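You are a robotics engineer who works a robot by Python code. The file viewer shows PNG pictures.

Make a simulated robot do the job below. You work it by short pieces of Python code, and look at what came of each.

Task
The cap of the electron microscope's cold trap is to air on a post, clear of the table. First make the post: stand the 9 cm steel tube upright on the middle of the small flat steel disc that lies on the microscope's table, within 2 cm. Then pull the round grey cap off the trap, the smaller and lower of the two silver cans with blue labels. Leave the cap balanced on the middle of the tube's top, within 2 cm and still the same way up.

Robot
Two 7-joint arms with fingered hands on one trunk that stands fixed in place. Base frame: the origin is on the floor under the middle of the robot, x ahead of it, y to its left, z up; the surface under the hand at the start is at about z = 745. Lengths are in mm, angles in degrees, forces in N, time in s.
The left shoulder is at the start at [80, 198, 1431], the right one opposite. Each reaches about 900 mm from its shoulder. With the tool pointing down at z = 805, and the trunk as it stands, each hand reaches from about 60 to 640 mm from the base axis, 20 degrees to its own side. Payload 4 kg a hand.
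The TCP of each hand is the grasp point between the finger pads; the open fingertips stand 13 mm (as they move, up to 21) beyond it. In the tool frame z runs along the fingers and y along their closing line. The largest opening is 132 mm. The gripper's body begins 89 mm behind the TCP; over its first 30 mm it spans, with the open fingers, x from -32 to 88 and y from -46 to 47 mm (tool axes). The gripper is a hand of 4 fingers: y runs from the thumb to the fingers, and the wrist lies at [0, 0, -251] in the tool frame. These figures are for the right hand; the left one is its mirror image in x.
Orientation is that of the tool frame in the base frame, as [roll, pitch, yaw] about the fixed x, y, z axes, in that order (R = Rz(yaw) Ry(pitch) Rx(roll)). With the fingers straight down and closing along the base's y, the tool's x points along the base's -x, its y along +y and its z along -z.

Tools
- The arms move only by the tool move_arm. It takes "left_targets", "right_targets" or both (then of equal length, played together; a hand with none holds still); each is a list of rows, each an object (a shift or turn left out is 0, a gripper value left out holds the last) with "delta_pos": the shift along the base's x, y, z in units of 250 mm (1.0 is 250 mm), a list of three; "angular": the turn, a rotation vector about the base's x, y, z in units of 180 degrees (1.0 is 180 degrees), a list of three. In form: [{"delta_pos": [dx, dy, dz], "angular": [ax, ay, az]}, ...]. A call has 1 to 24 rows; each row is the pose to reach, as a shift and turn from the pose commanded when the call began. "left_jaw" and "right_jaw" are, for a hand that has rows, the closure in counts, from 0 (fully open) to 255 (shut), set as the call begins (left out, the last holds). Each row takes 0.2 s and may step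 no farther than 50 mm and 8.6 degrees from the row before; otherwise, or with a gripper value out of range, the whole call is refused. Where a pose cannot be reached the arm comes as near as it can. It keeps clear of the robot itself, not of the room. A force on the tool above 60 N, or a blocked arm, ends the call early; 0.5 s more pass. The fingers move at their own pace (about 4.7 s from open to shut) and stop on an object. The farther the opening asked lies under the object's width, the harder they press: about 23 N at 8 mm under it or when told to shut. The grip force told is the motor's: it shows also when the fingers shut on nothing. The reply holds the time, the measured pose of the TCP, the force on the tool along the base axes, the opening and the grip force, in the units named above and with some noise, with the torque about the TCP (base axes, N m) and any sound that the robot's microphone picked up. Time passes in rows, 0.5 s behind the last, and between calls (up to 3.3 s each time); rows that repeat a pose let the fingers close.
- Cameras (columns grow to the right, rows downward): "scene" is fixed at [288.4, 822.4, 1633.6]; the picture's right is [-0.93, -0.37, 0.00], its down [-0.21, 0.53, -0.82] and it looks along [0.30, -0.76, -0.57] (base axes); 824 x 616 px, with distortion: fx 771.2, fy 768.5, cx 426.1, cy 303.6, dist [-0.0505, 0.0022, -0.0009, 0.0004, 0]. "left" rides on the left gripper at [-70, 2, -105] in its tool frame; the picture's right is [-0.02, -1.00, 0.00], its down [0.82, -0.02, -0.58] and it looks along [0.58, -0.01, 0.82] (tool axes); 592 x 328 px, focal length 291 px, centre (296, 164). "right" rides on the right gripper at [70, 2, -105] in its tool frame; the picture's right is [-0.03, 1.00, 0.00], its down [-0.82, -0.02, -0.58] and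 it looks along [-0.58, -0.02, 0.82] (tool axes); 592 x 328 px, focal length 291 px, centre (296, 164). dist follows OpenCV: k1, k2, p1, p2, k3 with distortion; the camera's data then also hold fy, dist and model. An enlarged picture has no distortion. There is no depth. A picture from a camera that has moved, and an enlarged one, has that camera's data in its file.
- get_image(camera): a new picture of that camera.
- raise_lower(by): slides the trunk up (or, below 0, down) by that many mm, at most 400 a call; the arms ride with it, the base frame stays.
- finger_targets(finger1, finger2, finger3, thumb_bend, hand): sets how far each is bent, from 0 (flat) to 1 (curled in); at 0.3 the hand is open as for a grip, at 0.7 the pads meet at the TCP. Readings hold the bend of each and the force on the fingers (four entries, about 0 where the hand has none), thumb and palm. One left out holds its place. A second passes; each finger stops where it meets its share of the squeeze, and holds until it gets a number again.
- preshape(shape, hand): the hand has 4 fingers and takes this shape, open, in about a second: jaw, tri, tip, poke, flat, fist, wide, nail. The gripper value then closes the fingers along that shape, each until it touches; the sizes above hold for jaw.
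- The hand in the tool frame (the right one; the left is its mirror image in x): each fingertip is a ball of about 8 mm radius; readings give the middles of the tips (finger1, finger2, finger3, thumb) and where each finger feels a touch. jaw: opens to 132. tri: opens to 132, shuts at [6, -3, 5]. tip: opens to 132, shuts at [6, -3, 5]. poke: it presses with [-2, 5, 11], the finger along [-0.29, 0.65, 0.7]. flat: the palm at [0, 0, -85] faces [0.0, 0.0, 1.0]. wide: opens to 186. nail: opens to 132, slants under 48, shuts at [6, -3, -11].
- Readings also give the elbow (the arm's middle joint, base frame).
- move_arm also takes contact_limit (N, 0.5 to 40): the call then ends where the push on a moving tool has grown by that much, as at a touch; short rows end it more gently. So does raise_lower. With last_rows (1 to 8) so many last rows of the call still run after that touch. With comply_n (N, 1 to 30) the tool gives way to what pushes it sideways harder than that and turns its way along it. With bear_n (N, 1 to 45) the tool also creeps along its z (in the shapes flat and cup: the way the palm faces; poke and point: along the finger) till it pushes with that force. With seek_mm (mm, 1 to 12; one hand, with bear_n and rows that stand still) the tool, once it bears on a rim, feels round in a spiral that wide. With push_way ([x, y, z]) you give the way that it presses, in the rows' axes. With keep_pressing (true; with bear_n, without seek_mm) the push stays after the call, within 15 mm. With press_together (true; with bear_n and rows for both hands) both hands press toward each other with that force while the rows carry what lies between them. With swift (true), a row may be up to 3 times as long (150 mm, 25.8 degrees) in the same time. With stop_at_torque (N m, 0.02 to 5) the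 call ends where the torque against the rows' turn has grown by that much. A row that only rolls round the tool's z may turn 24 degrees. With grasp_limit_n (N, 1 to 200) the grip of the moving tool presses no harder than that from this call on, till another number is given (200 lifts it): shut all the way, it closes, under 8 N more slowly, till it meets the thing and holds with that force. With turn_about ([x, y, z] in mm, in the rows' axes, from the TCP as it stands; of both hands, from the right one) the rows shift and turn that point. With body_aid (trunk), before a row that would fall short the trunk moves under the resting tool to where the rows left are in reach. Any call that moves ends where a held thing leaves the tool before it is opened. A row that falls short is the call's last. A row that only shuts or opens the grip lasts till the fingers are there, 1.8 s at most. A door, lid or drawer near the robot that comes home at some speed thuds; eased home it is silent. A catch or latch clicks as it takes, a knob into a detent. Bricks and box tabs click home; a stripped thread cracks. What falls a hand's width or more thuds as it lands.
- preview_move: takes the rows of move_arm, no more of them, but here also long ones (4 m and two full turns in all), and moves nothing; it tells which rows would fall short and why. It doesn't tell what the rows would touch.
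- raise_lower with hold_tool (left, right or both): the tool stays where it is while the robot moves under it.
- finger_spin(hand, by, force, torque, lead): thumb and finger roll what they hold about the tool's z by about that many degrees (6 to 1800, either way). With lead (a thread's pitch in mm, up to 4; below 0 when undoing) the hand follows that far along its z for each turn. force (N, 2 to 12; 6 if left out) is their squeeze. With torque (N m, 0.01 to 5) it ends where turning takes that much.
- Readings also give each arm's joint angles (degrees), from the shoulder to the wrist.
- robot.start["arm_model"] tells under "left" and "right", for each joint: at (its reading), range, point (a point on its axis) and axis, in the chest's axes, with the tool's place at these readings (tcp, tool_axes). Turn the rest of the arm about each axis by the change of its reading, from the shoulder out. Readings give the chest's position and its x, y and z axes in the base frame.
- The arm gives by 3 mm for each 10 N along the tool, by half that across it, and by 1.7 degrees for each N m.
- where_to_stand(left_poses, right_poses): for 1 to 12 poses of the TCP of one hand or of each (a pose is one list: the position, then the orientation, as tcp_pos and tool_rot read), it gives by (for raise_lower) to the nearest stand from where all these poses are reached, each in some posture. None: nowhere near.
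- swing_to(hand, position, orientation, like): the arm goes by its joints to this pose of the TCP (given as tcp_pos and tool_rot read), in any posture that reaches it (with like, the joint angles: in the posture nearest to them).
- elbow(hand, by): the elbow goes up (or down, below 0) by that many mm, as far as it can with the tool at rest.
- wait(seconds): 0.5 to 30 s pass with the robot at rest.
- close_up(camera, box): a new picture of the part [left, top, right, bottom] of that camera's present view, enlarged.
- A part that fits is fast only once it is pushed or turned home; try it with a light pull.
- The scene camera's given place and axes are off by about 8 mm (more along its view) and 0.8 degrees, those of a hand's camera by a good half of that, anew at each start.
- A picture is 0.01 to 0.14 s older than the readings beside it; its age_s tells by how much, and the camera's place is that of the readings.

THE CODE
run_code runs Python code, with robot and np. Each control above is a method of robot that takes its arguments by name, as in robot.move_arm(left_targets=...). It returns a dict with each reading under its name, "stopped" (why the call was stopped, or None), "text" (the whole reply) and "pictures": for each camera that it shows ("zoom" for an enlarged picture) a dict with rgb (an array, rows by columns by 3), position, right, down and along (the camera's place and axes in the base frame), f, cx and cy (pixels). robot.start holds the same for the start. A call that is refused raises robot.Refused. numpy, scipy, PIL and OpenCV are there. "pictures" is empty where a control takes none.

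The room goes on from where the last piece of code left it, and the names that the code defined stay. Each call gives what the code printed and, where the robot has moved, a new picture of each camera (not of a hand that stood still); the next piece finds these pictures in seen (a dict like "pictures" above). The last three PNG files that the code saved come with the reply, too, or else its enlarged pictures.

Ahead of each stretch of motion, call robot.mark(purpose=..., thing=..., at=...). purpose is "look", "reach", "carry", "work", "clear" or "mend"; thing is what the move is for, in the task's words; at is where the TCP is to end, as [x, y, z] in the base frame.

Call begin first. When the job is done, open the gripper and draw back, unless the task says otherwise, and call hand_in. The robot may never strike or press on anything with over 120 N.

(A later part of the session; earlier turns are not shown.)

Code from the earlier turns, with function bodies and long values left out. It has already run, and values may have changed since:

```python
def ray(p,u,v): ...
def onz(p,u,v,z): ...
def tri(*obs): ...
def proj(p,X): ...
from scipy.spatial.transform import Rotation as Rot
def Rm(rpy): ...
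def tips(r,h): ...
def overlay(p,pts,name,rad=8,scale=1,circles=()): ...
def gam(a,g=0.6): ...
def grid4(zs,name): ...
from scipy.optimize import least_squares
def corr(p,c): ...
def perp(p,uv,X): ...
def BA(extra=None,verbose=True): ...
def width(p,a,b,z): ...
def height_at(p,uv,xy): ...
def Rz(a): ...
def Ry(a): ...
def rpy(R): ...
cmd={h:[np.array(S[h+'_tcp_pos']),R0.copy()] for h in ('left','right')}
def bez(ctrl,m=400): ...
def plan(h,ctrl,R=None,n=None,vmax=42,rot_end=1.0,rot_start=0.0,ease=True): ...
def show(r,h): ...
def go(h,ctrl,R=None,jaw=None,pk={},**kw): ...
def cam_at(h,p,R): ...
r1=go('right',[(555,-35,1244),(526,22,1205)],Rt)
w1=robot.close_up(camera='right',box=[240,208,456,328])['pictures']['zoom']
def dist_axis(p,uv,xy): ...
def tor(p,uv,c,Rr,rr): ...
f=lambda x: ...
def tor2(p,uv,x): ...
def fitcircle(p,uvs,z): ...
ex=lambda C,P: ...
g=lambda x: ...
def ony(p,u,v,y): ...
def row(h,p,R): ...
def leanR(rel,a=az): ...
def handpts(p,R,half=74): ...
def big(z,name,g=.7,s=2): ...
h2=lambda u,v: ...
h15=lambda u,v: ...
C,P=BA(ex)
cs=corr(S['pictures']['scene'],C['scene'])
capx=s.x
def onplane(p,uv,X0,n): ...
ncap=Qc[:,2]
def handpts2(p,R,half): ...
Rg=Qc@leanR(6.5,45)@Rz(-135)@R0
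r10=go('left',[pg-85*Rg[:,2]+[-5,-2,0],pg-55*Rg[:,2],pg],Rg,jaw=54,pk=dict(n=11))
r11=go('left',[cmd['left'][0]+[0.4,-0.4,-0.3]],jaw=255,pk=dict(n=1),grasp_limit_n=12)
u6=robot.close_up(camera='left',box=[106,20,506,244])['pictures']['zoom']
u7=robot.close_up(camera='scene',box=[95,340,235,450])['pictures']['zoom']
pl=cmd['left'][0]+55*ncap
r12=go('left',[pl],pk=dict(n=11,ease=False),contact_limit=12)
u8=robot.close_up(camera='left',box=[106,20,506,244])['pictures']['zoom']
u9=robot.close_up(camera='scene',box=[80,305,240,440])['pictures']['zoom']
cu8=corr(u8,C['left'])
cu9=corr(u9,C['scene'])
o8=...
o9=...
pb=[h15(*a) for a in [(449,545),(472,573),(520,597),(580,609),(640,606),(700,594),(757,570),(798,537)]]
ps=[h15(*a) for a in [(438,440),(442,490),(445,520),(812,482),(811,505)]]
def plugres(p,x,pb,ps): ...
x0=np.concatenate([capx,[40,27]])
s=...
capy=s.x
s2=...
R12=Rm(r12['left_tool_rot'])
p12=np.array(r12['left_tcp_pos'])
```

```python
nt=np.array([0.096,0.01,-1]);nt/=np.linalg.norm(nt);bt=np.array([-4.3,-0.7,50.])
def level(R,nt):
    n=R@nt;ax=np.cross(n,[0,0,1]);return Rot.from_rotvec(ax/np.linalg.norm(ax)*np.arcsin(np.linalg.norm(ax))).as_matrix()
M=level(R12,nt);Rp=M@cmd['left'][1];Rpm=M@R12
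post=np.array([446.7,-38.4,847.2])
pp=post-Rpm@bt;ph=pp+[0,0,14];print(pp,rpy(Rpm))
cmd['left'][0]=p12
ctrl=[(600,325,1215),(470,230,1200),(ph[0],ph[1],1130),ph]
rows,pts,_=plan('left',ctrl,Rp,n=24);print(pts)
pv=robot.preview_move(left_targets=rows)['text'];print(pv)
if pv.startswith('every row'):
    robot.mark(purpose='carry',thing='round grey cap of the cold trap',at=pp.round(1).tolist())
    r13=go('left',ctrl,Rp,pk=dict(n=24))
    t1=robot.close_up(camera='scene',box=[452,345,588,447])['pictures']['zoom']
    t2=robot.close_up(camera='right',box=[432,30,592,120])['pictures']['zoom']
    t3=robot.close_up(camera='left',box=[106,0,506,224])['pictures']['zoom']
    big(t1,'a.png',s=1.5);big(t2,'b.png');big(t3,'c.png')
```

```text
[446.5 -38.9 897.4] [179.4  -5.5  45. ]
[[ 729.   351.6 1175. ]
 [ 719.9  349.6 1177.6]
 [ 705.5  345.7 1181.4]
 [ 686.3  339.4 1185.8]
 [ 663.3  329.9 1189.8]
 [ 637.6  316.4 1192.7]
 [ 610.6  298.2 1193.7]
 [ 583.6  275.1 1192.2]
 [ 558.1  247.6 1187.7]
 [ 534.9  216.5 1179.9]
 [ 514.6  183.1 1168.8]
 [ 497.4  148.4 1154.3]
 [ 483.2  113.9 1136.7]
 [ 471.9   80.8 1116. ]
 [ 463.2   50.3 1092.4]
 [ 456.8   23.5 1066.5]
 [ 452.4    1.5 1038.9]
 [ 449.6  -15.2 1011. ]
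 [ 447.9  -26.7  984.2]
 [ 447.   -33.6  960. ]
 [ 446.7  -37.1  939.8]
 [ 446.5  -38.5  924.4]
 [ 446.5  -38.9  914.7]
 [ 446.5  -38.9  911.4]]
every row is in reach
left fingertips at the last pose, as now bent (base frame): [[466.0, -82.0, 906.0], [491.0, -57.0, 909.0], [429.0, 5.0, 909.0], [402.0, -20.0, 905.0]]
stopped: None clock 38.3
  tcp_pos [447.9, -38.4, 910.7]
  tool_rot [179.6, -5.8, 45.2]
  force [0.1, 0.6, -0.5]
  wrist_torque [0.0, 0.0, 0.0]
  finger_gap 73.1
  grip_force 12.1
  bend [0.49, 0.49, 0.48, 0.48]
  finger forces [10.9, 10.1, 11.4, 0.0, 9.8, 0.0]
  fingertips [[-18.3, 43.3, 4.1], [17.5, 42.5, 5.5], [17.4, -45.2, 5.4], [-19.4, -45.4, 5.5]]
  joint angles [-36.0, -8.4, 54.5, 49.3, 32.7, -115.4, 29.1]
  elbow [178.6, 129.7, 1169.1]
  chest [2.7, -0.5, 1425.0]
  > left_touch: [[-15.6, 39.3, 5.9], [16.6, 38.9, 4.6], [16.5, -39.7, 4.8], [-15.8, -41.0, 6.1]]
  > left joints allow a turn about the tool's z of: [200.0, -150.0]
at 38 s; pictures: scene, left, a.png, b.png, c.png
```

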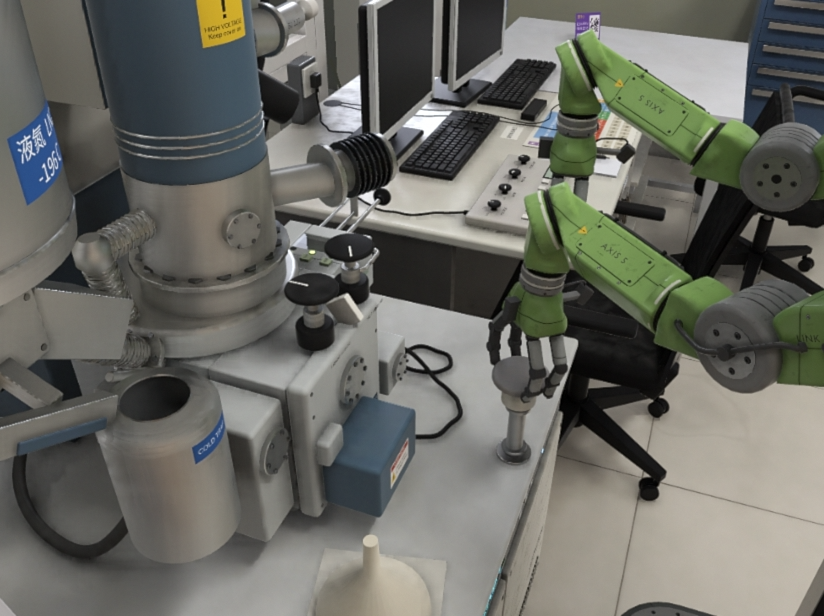

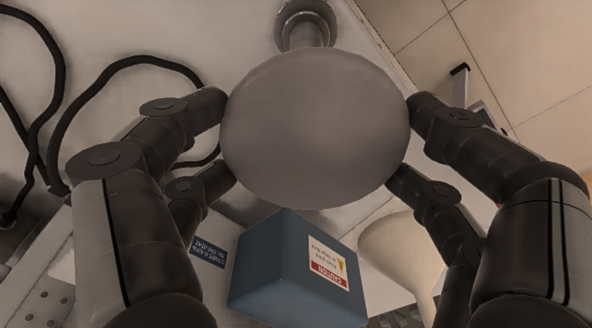

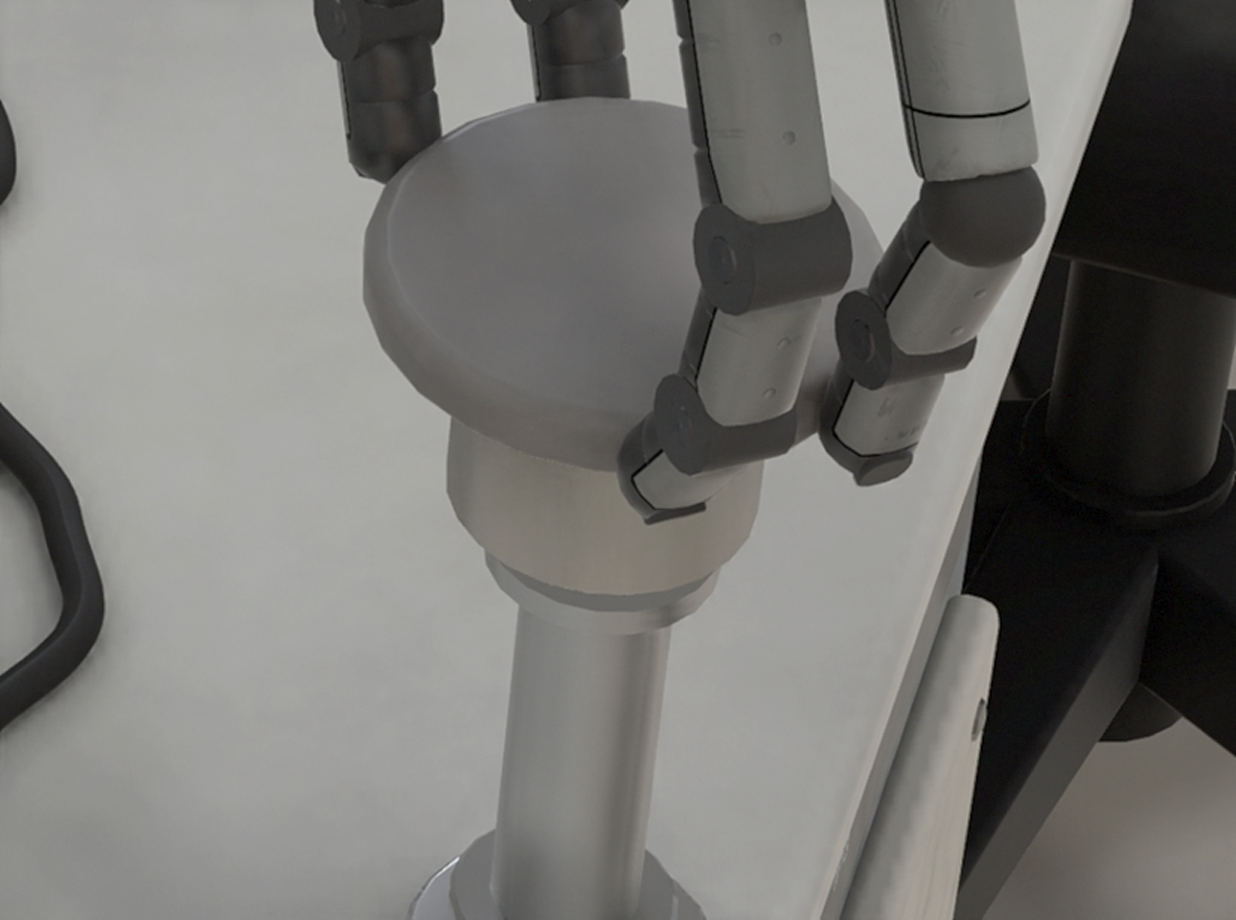

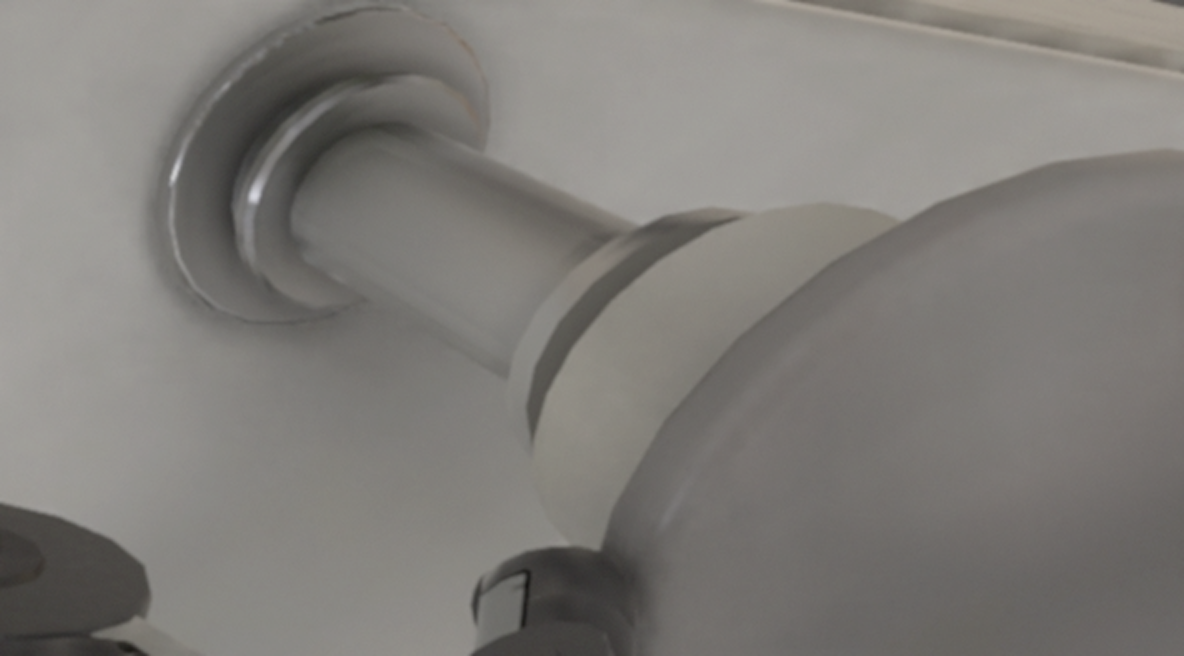

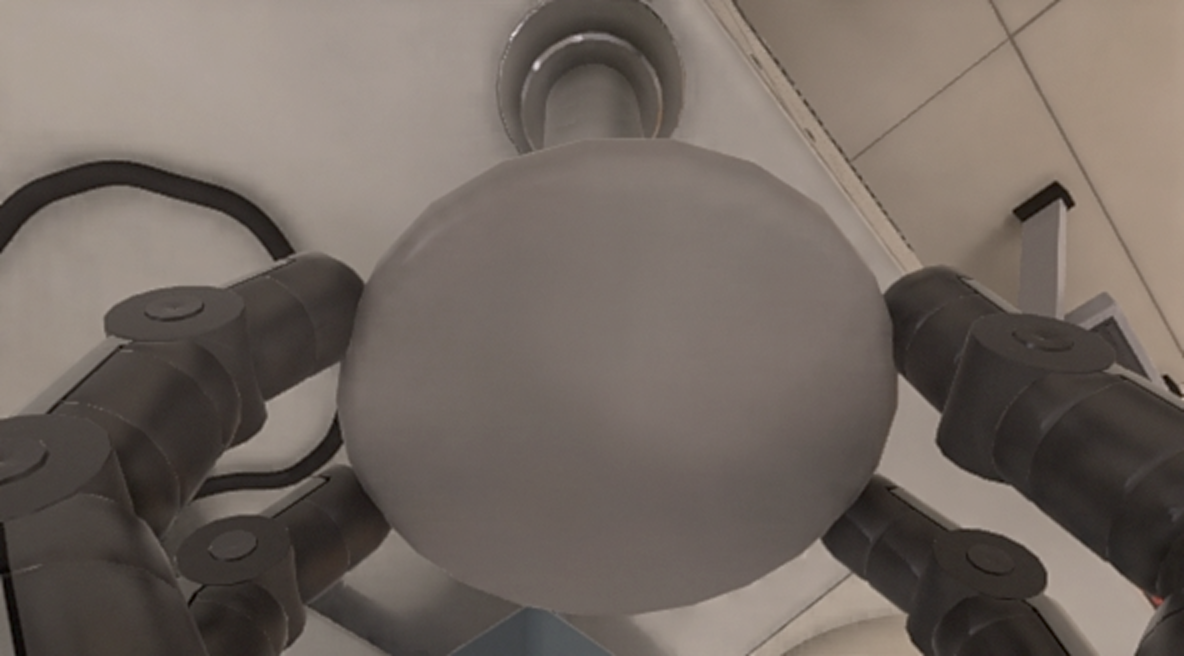

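```python
ct1=corr(t1,C['scene']);ct2=corr(t2,C['right'])
fl1=[h15(*a) for a in [(490,556),(515,579),(552,601),(597,611),(642,610),(680,598),(708,576)]]
fl2=[h2(*a) for a in [(526,410),(531,375),(555,330),(590,285),(640,247),(690,225),(725,221)]]
f1,e1=fitcircle(ct1,fl1,post[2]);f2,e2=fitcircle(ct2,fl2,post[2]);print(f1,e1,f2,e2)
def fitfix(p,uvs,z,r):
    Q=np.array([onz(p,*uv,z)[:2] for uv in uvs]);return least_squares(lambda x:np.linalg.norm(Q-x,axis=1)-r,post[:2]).x
f1=fitfix(ct1,fl1,post[2],19.9);f2=fitfix(ct2,fl2,post[2],19.9);print(f1,f2)
ct1['position']=ct1['position']+[*(post[:2]-f1),0];ct2['position']=ct2['position']+[*(post[:2]-f2),0]
o1=[h15(*a) for a in [(363,285),(365,235),(388,183),(445,134),(510,108),(590,97),(675,106),(845,195),(878,243),(800,440),(610,470),(540,460),(470,430),(420,392),(382,345)]]
pb1=[h15(*a) for a in [(456,513),(482,548),(525,575),(580,592),(640,594),(695,580),(735,553)]];ps1=[h15(*a) for a in [(450,425),(447,470),(762,475),(759,505)]]
o2=[h2(*a) for a in [(603,545),(615,500),(668,415),(740,338),(830,262),(940,202),(1060,163),(1160,150)]]
pb2=[h2(*a) for a in [(532,460),(540,415),(570,355),(620,292),(690,242),(760,212),(820,203)]];ps2=[]
p13=np.array(r13['left_tcp_pos']);R13=Rm(r13['left_tool_rot'])
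x0=np.array([*(p13+R13@[0,0,5.4]),35.8,7.6,.3,.3,45,26])
s=least_squares(lambda x:[tor2(ct1,uv,x) for uv in o1]+[tor2(ct2,uv,x) for uv in o2]+plugres(ct1,x,pb1,ps1)+plugres(ct2,x,pb2,ps2),x0,diff_step=1e-4,x_scale=1.0);print(s.x,s.fun)
x=s.x;n=Rot.from_rotvec(np.radians([x[5],x[6],0])).as_matrix()[:,2];cb=x[:3]-x[7]*n;print('bottom-post',cb-post,'predicted',p13+R13@bt-post);capz=x
```

```text
[447.8 -41.1  20.4] [ 0.2 -0.3  0.1 -0.   0.1  0.  -0.1] [447.8 -37.5  19.7] [ 0.1  0.1 -0.3  0.   0.1  0.2 -0.2]
[447.7 -40.6] [447.9 -37.2]
[447.  -36.8 903.2  35.3   7.9   0.2  -0.4  45.2  25.9] [-0.2 -0.1  0.2  0.1  0.   0.1 -0.2 -0.1  0.1 -0.2 -0.4  0.3  0.3  0.1
  0.  -0.3  0.2  0.1 -0.2  0.2  0.1 -0.   0.1 -0.2  0.   0.   0.1  0.
 -0.  -0.   0.  -0.1  0.1  0.2  0.2  0.1 -0.2  0.  -0.1 -0.1 -0.1]
bottom-post [ 0.5  1.7 10.8] predicted [ 1.5  0.8 13.3]
at 38 s; pictures: none, as the robot has not moved
```

```python
robot.mark(purpose='carry',thing='round grey cap of the cold trap',at=(p13+[-0.7,-1.4,-11]).round(1).tolist())
dz=[-3,-6,-8.5,-10,-11,-12,-13,-14,-15]
rows=[{'delta_pos':[-0.7/250*min(1,(i+1)/2),-1.4/250*min(1,(i+1)/2),d/250]} for i,d in enumerate(dz)]
r14=robot.move_arm(left_targets=rows,contact_limit=2.0);show(r14,'left')
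cmd['left'][0]=np.array(r14['left_tcp_pos'])
t4=robot.close_up(camera='scene',box=[440,350,600,470])['pictures']['zoom']
t5=robot.close_up(camera='right',box=[432,30,592,120])['pictures']['zoom']
big(t4,'a.png',s=1.5);big(t5,'b.png')
```

```text
stopped: stopped in row 7 (left hand): the force on the tool changed by as much as was asked; the commanded pose now lies on the row's line, as far along as the tool got clock 40.2
  tcp_pos [446.3, -40.8, 900.7]
  tool_rot [179.7, -5.6, 45.1]
  force [0.6, -0.5, -0.3]
  wrist_torque [0.01, -0.01, 0.02]
  finger_gap 73.1
  grip_force 12.3
  bend [0.49, 0.49, 0.48, 0.48]
  finger forces [11.0, 10.6, 12.0, 0.0, 10.3, 0.1]
  fingertips [[-18.3, 43.3, 4.1], [17.5, 42.5, 5.5], [17.4, -45.2, 5.4], [-18.1, -46.5, 5.0]]
  joint angles [-36.3, -7.7, 53.0, 48.7, 31.6, -113.4, 28.5]
  elbow [181.2, 125.1, 1167.1]
  chest [2.7, -0.5, 1425.0]
  > left_touch: [[-16.4, 39.2, 4.4], [15.3, 39.1, 5.1], [16.5, -39.8, 5.5], [-16.4, -40.7, 4.9]]
  > left joints allow a turn about the tool's z of: [200.0, -150.0]
  > stopped in row 7 (left hand): the force on the tool changed by as much as was asked; the commanded pose now lies on the row's line, as far along as the tool got
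at 40 s; pictures: scene, left, a.png, b.png
```

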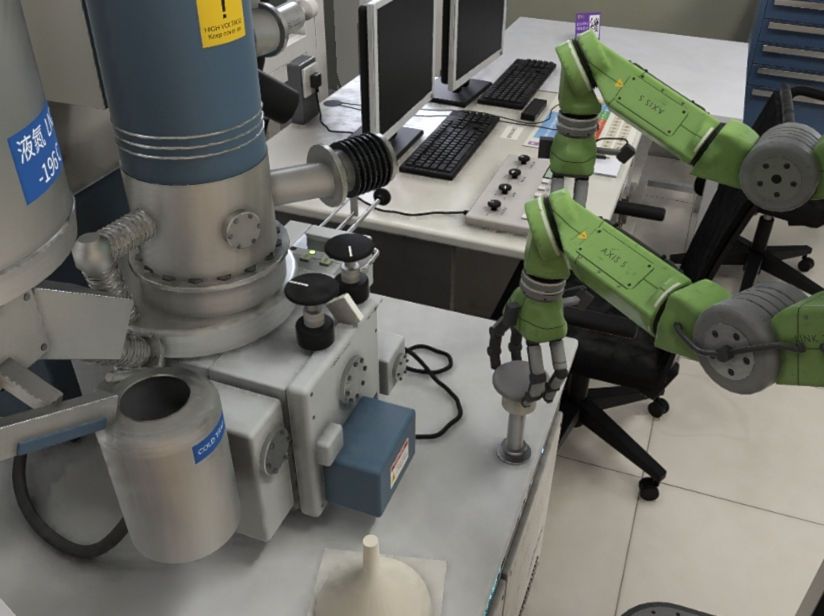

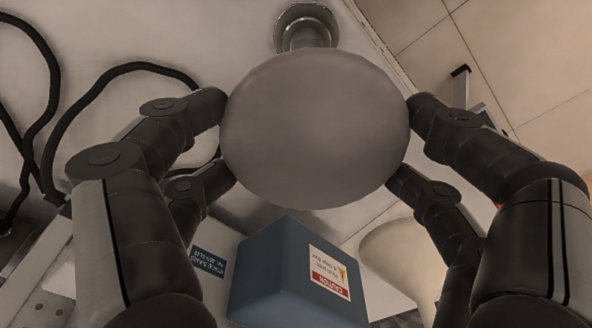

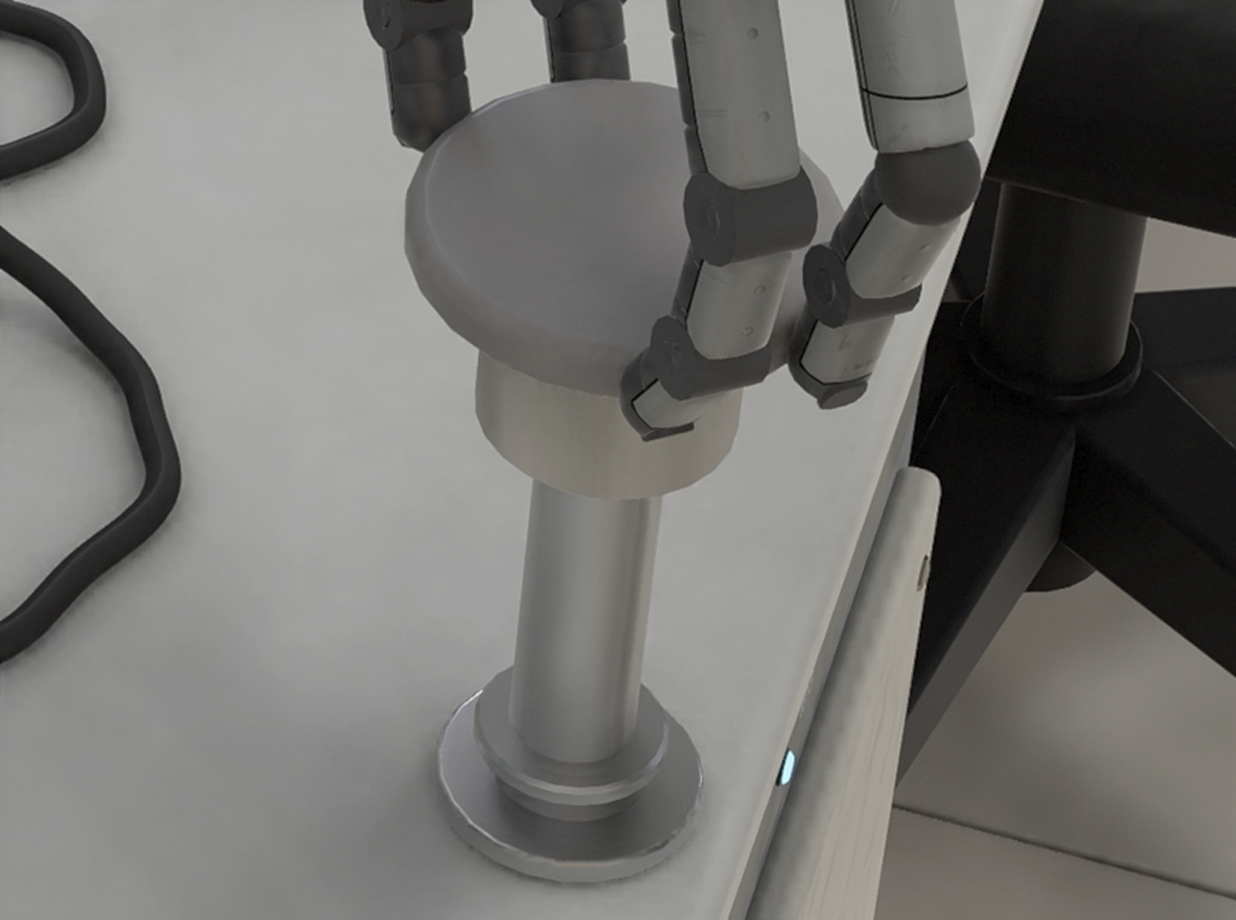

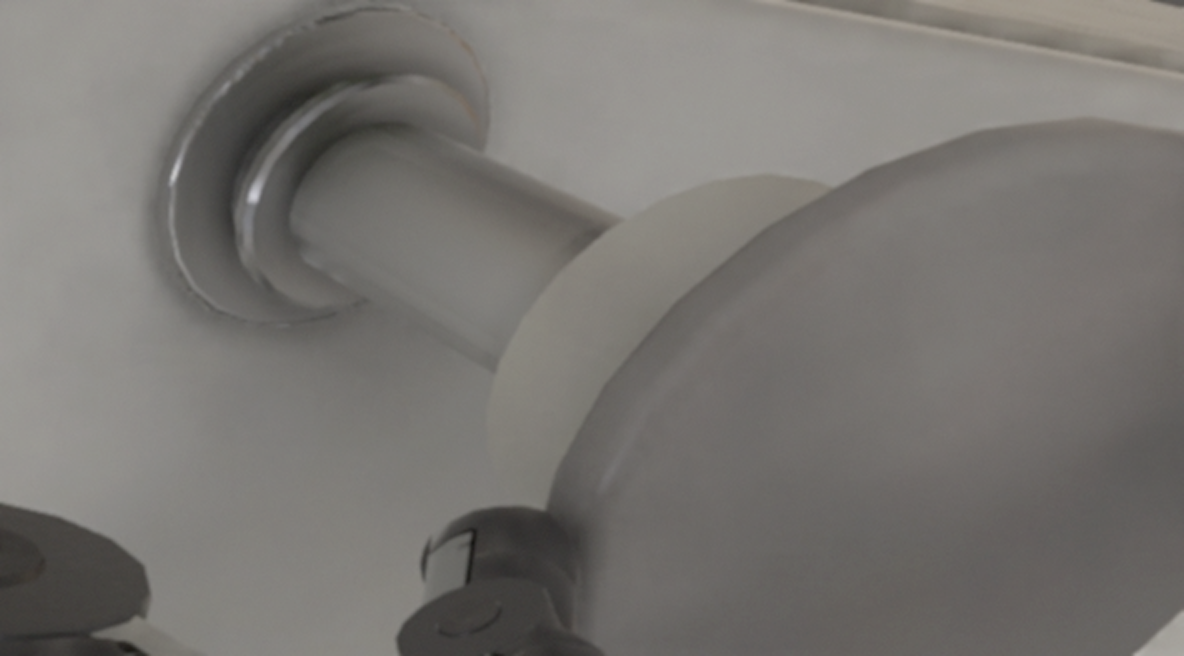

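```python
robot.mark(purpose='clear',thing='round grey cap of the cold trap',at=[440,110,1080])
r15=go('left',[cmd['left'][0]],jaw=30,pk=dict(n=1))
if r15['left_finger_gap']>98 and max(r15['left_finger forces'])<0.5:
    p=cmd['left'][0]
    r16=go('left',[p+[0,0,130],p+[-2,30,170],(440,110,1080)])
    t6=robot.close_up(camera='scene',box=[440,350,600,470])['pictures']['zoom']
    t7=robot.close_up(camera='right',box=[392,20,592,135])['pictures']['zoom']
    big(t6,'a.png',s=1.5);big(t7,'b.png')
```

```text
stopped: None clock 41.9
  tcp_pos [446.3, -40.8, 900.7]
  tool_rot [179.7, -5.8, 45.2]
  force [-0.5, 1.0, 0.6]
  wrist_torque [0.01, 0.02, 0.02]
  finger_gap 116.0
  grip_force 0.0
  bend [0.35, 0.35, 0.35, 0.35]
  finger forces [0.1, 0.0, 0.0, 0.0, 0.1, 0.0]
  fingertips [[-17.1, 66.2, 5.5], [18.2, 66.1, 6.2], [18.0, -65.1, 5.7], [-19.0, -65.8, 5.1]]
  joint angles [-36.3, -7.7, 53.0, 48.7, 31.6, -113.4, 28.4]
  elbow [179.0, 123.7, 1165.6]
  chest [2.6, -0.5, 1425.0]
  > left_mean force: [0.16, 0.22, 0.13]
  > right_mean force: [-0.14, -0.17, -0.04]
  > left joints allow a turn about the tool's z of: [200.0, -150.0]
stopped: None clock 44.3
  tcp_pos [440.9, 109.9, 1080.9]
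  tool_rot [179.7, -5.7, 45.2]
  force [0.8, -0.3, -0.4]
  wrist_torque [-0.02, -0.01, -0.02]
  finger_gap 116.3
  grip_force 0.0
  bend [0.35, 0.35, 0.35, 0.35]
  finger forces [0.1, 0.1, 0.1, 0.0, 0.0, 0.0]
  fingertips [[-17.1, 66.2, 5.5], [18.2, 66.1, 6.2], [18.0, -65.1, 5.7], [-19.0, -65.8, 5.1]]
  joint angles [-17.0, -33.5, 91.0, 60.2, 58.4, -152.2, 33.5]
  elbow [145.2, 177.9, 1223.0]
  chest [1.5, -0.9, 1422.3]
  > left joints allow a turn about the tool's z of: [210.0, -140.0]
at 44 s; pictures: scene, left, a.png, b.png
```

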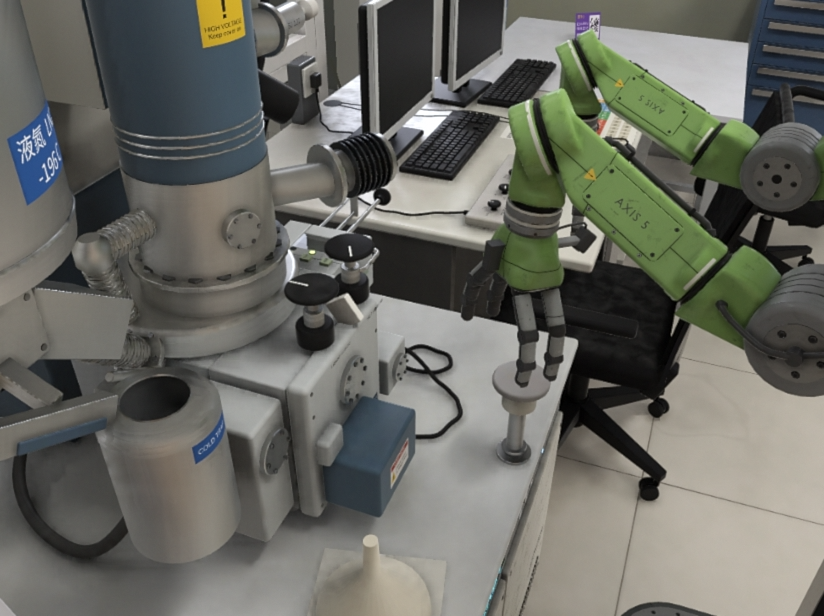

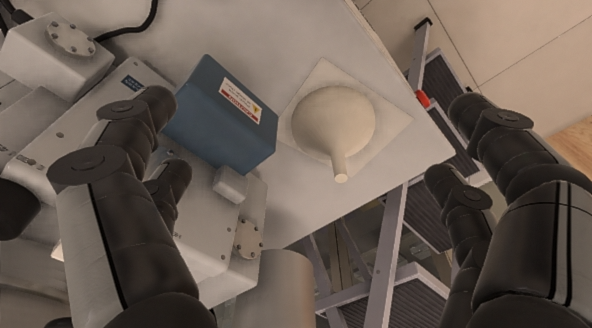

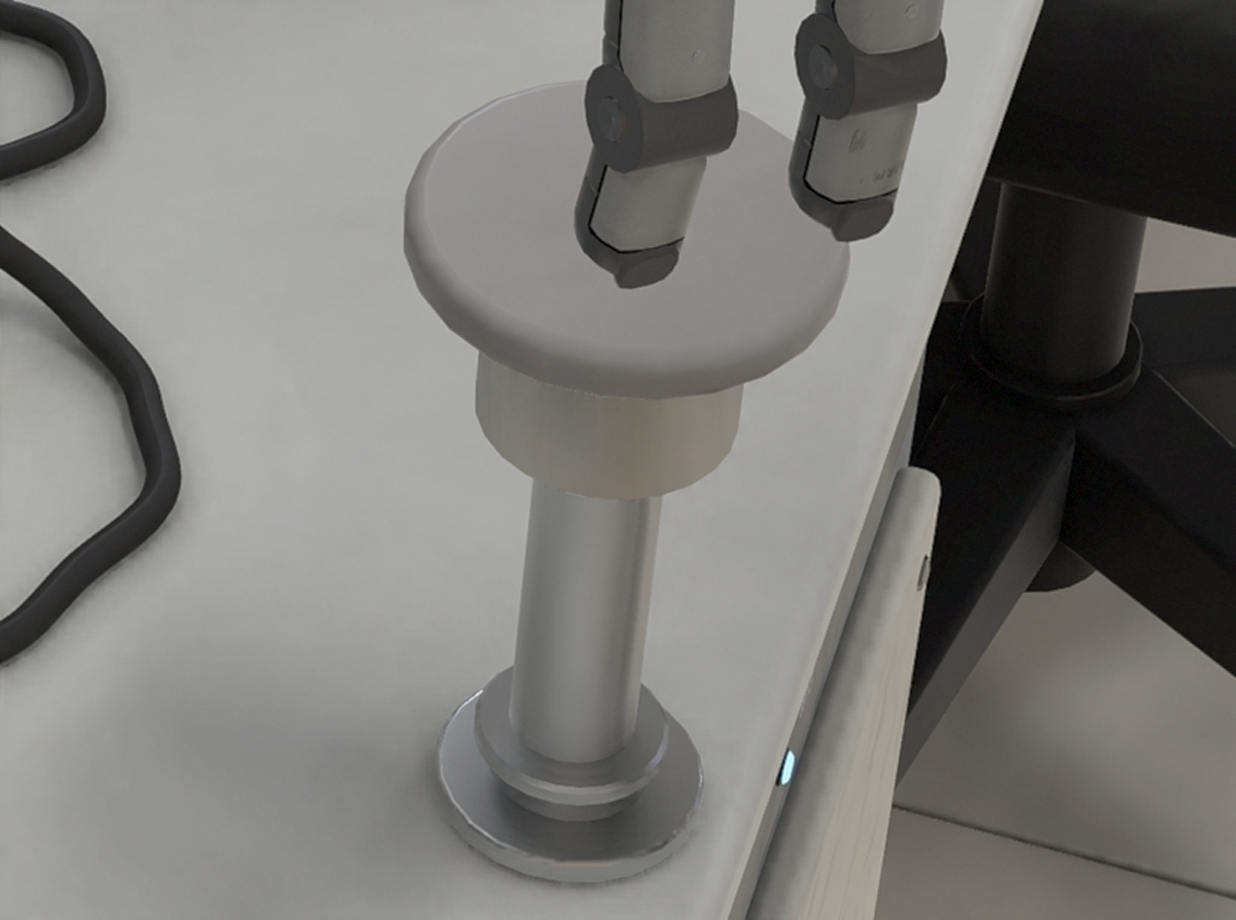

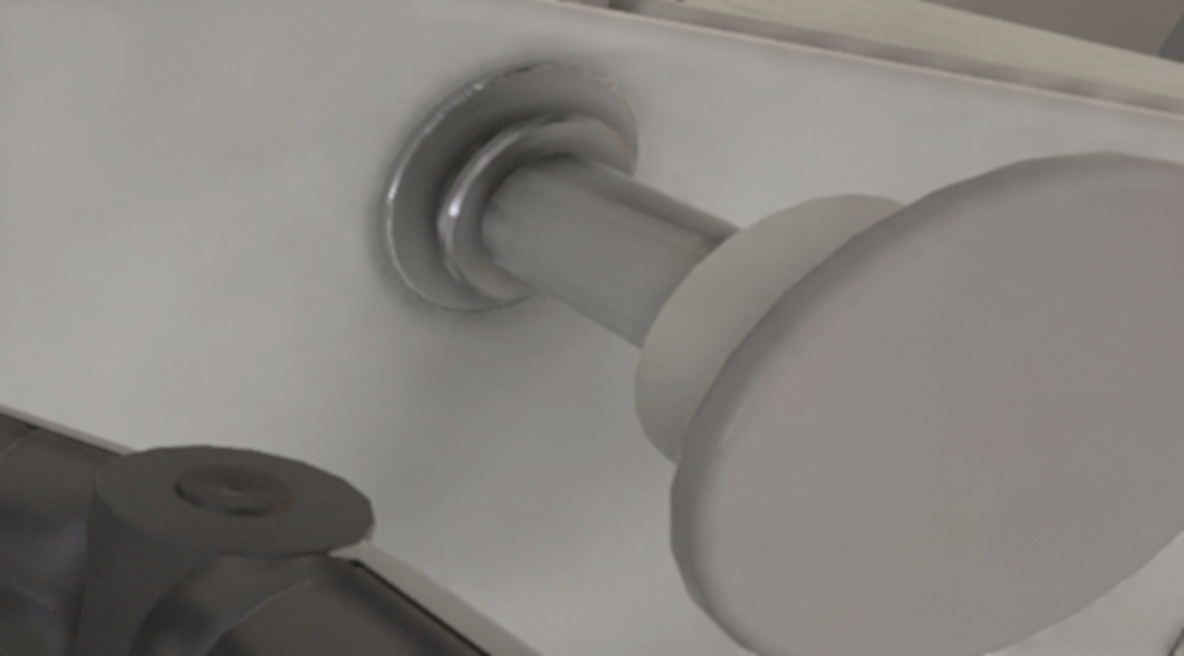

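```python
c6=corr(t6,C['scene'])
plug=fitfix(c6,[h15(*a) for a in [(484,432),(505,461),(541,483),(588,497),(637,498),(684,486),(718,464)]],post[2],25.9)
top=fitfix(corr(t1,C['scene']),fl1,post[2],19.9)
foot=fitfix(c6,[h15(*a) for a in [(481,762),(505,787),(545,803),(590,805),(630,794),(657,772)]],post[2]-90,19.9)
disc=fitfix(c6,[h15(*a) for a in [(445,815),(480,854),(530,876),(590,881),(645,868),(688,832)]],post[2]-102,28)
print('cap - tube top',plug-top,' tube foot - disc',foot-disc,' top - foot',top-foot)
print('nearest fingertip to cap centre',[round(float(np.linalg.norm(tips(r16,h)-(post+[0,0,45]),axis=1).min())) for h in('left','right')])
```

```text
cap - tube top [-0.1 -1.2]  tube foot - disc [ 0.8 -0.9]  top - foot [-0. -0.]
nearest fingertip to cap centre [205, 251]
at 44 s; pictures: none, as the robot has not moved
```

Request:
hand_in()

```text
Handed in.
```

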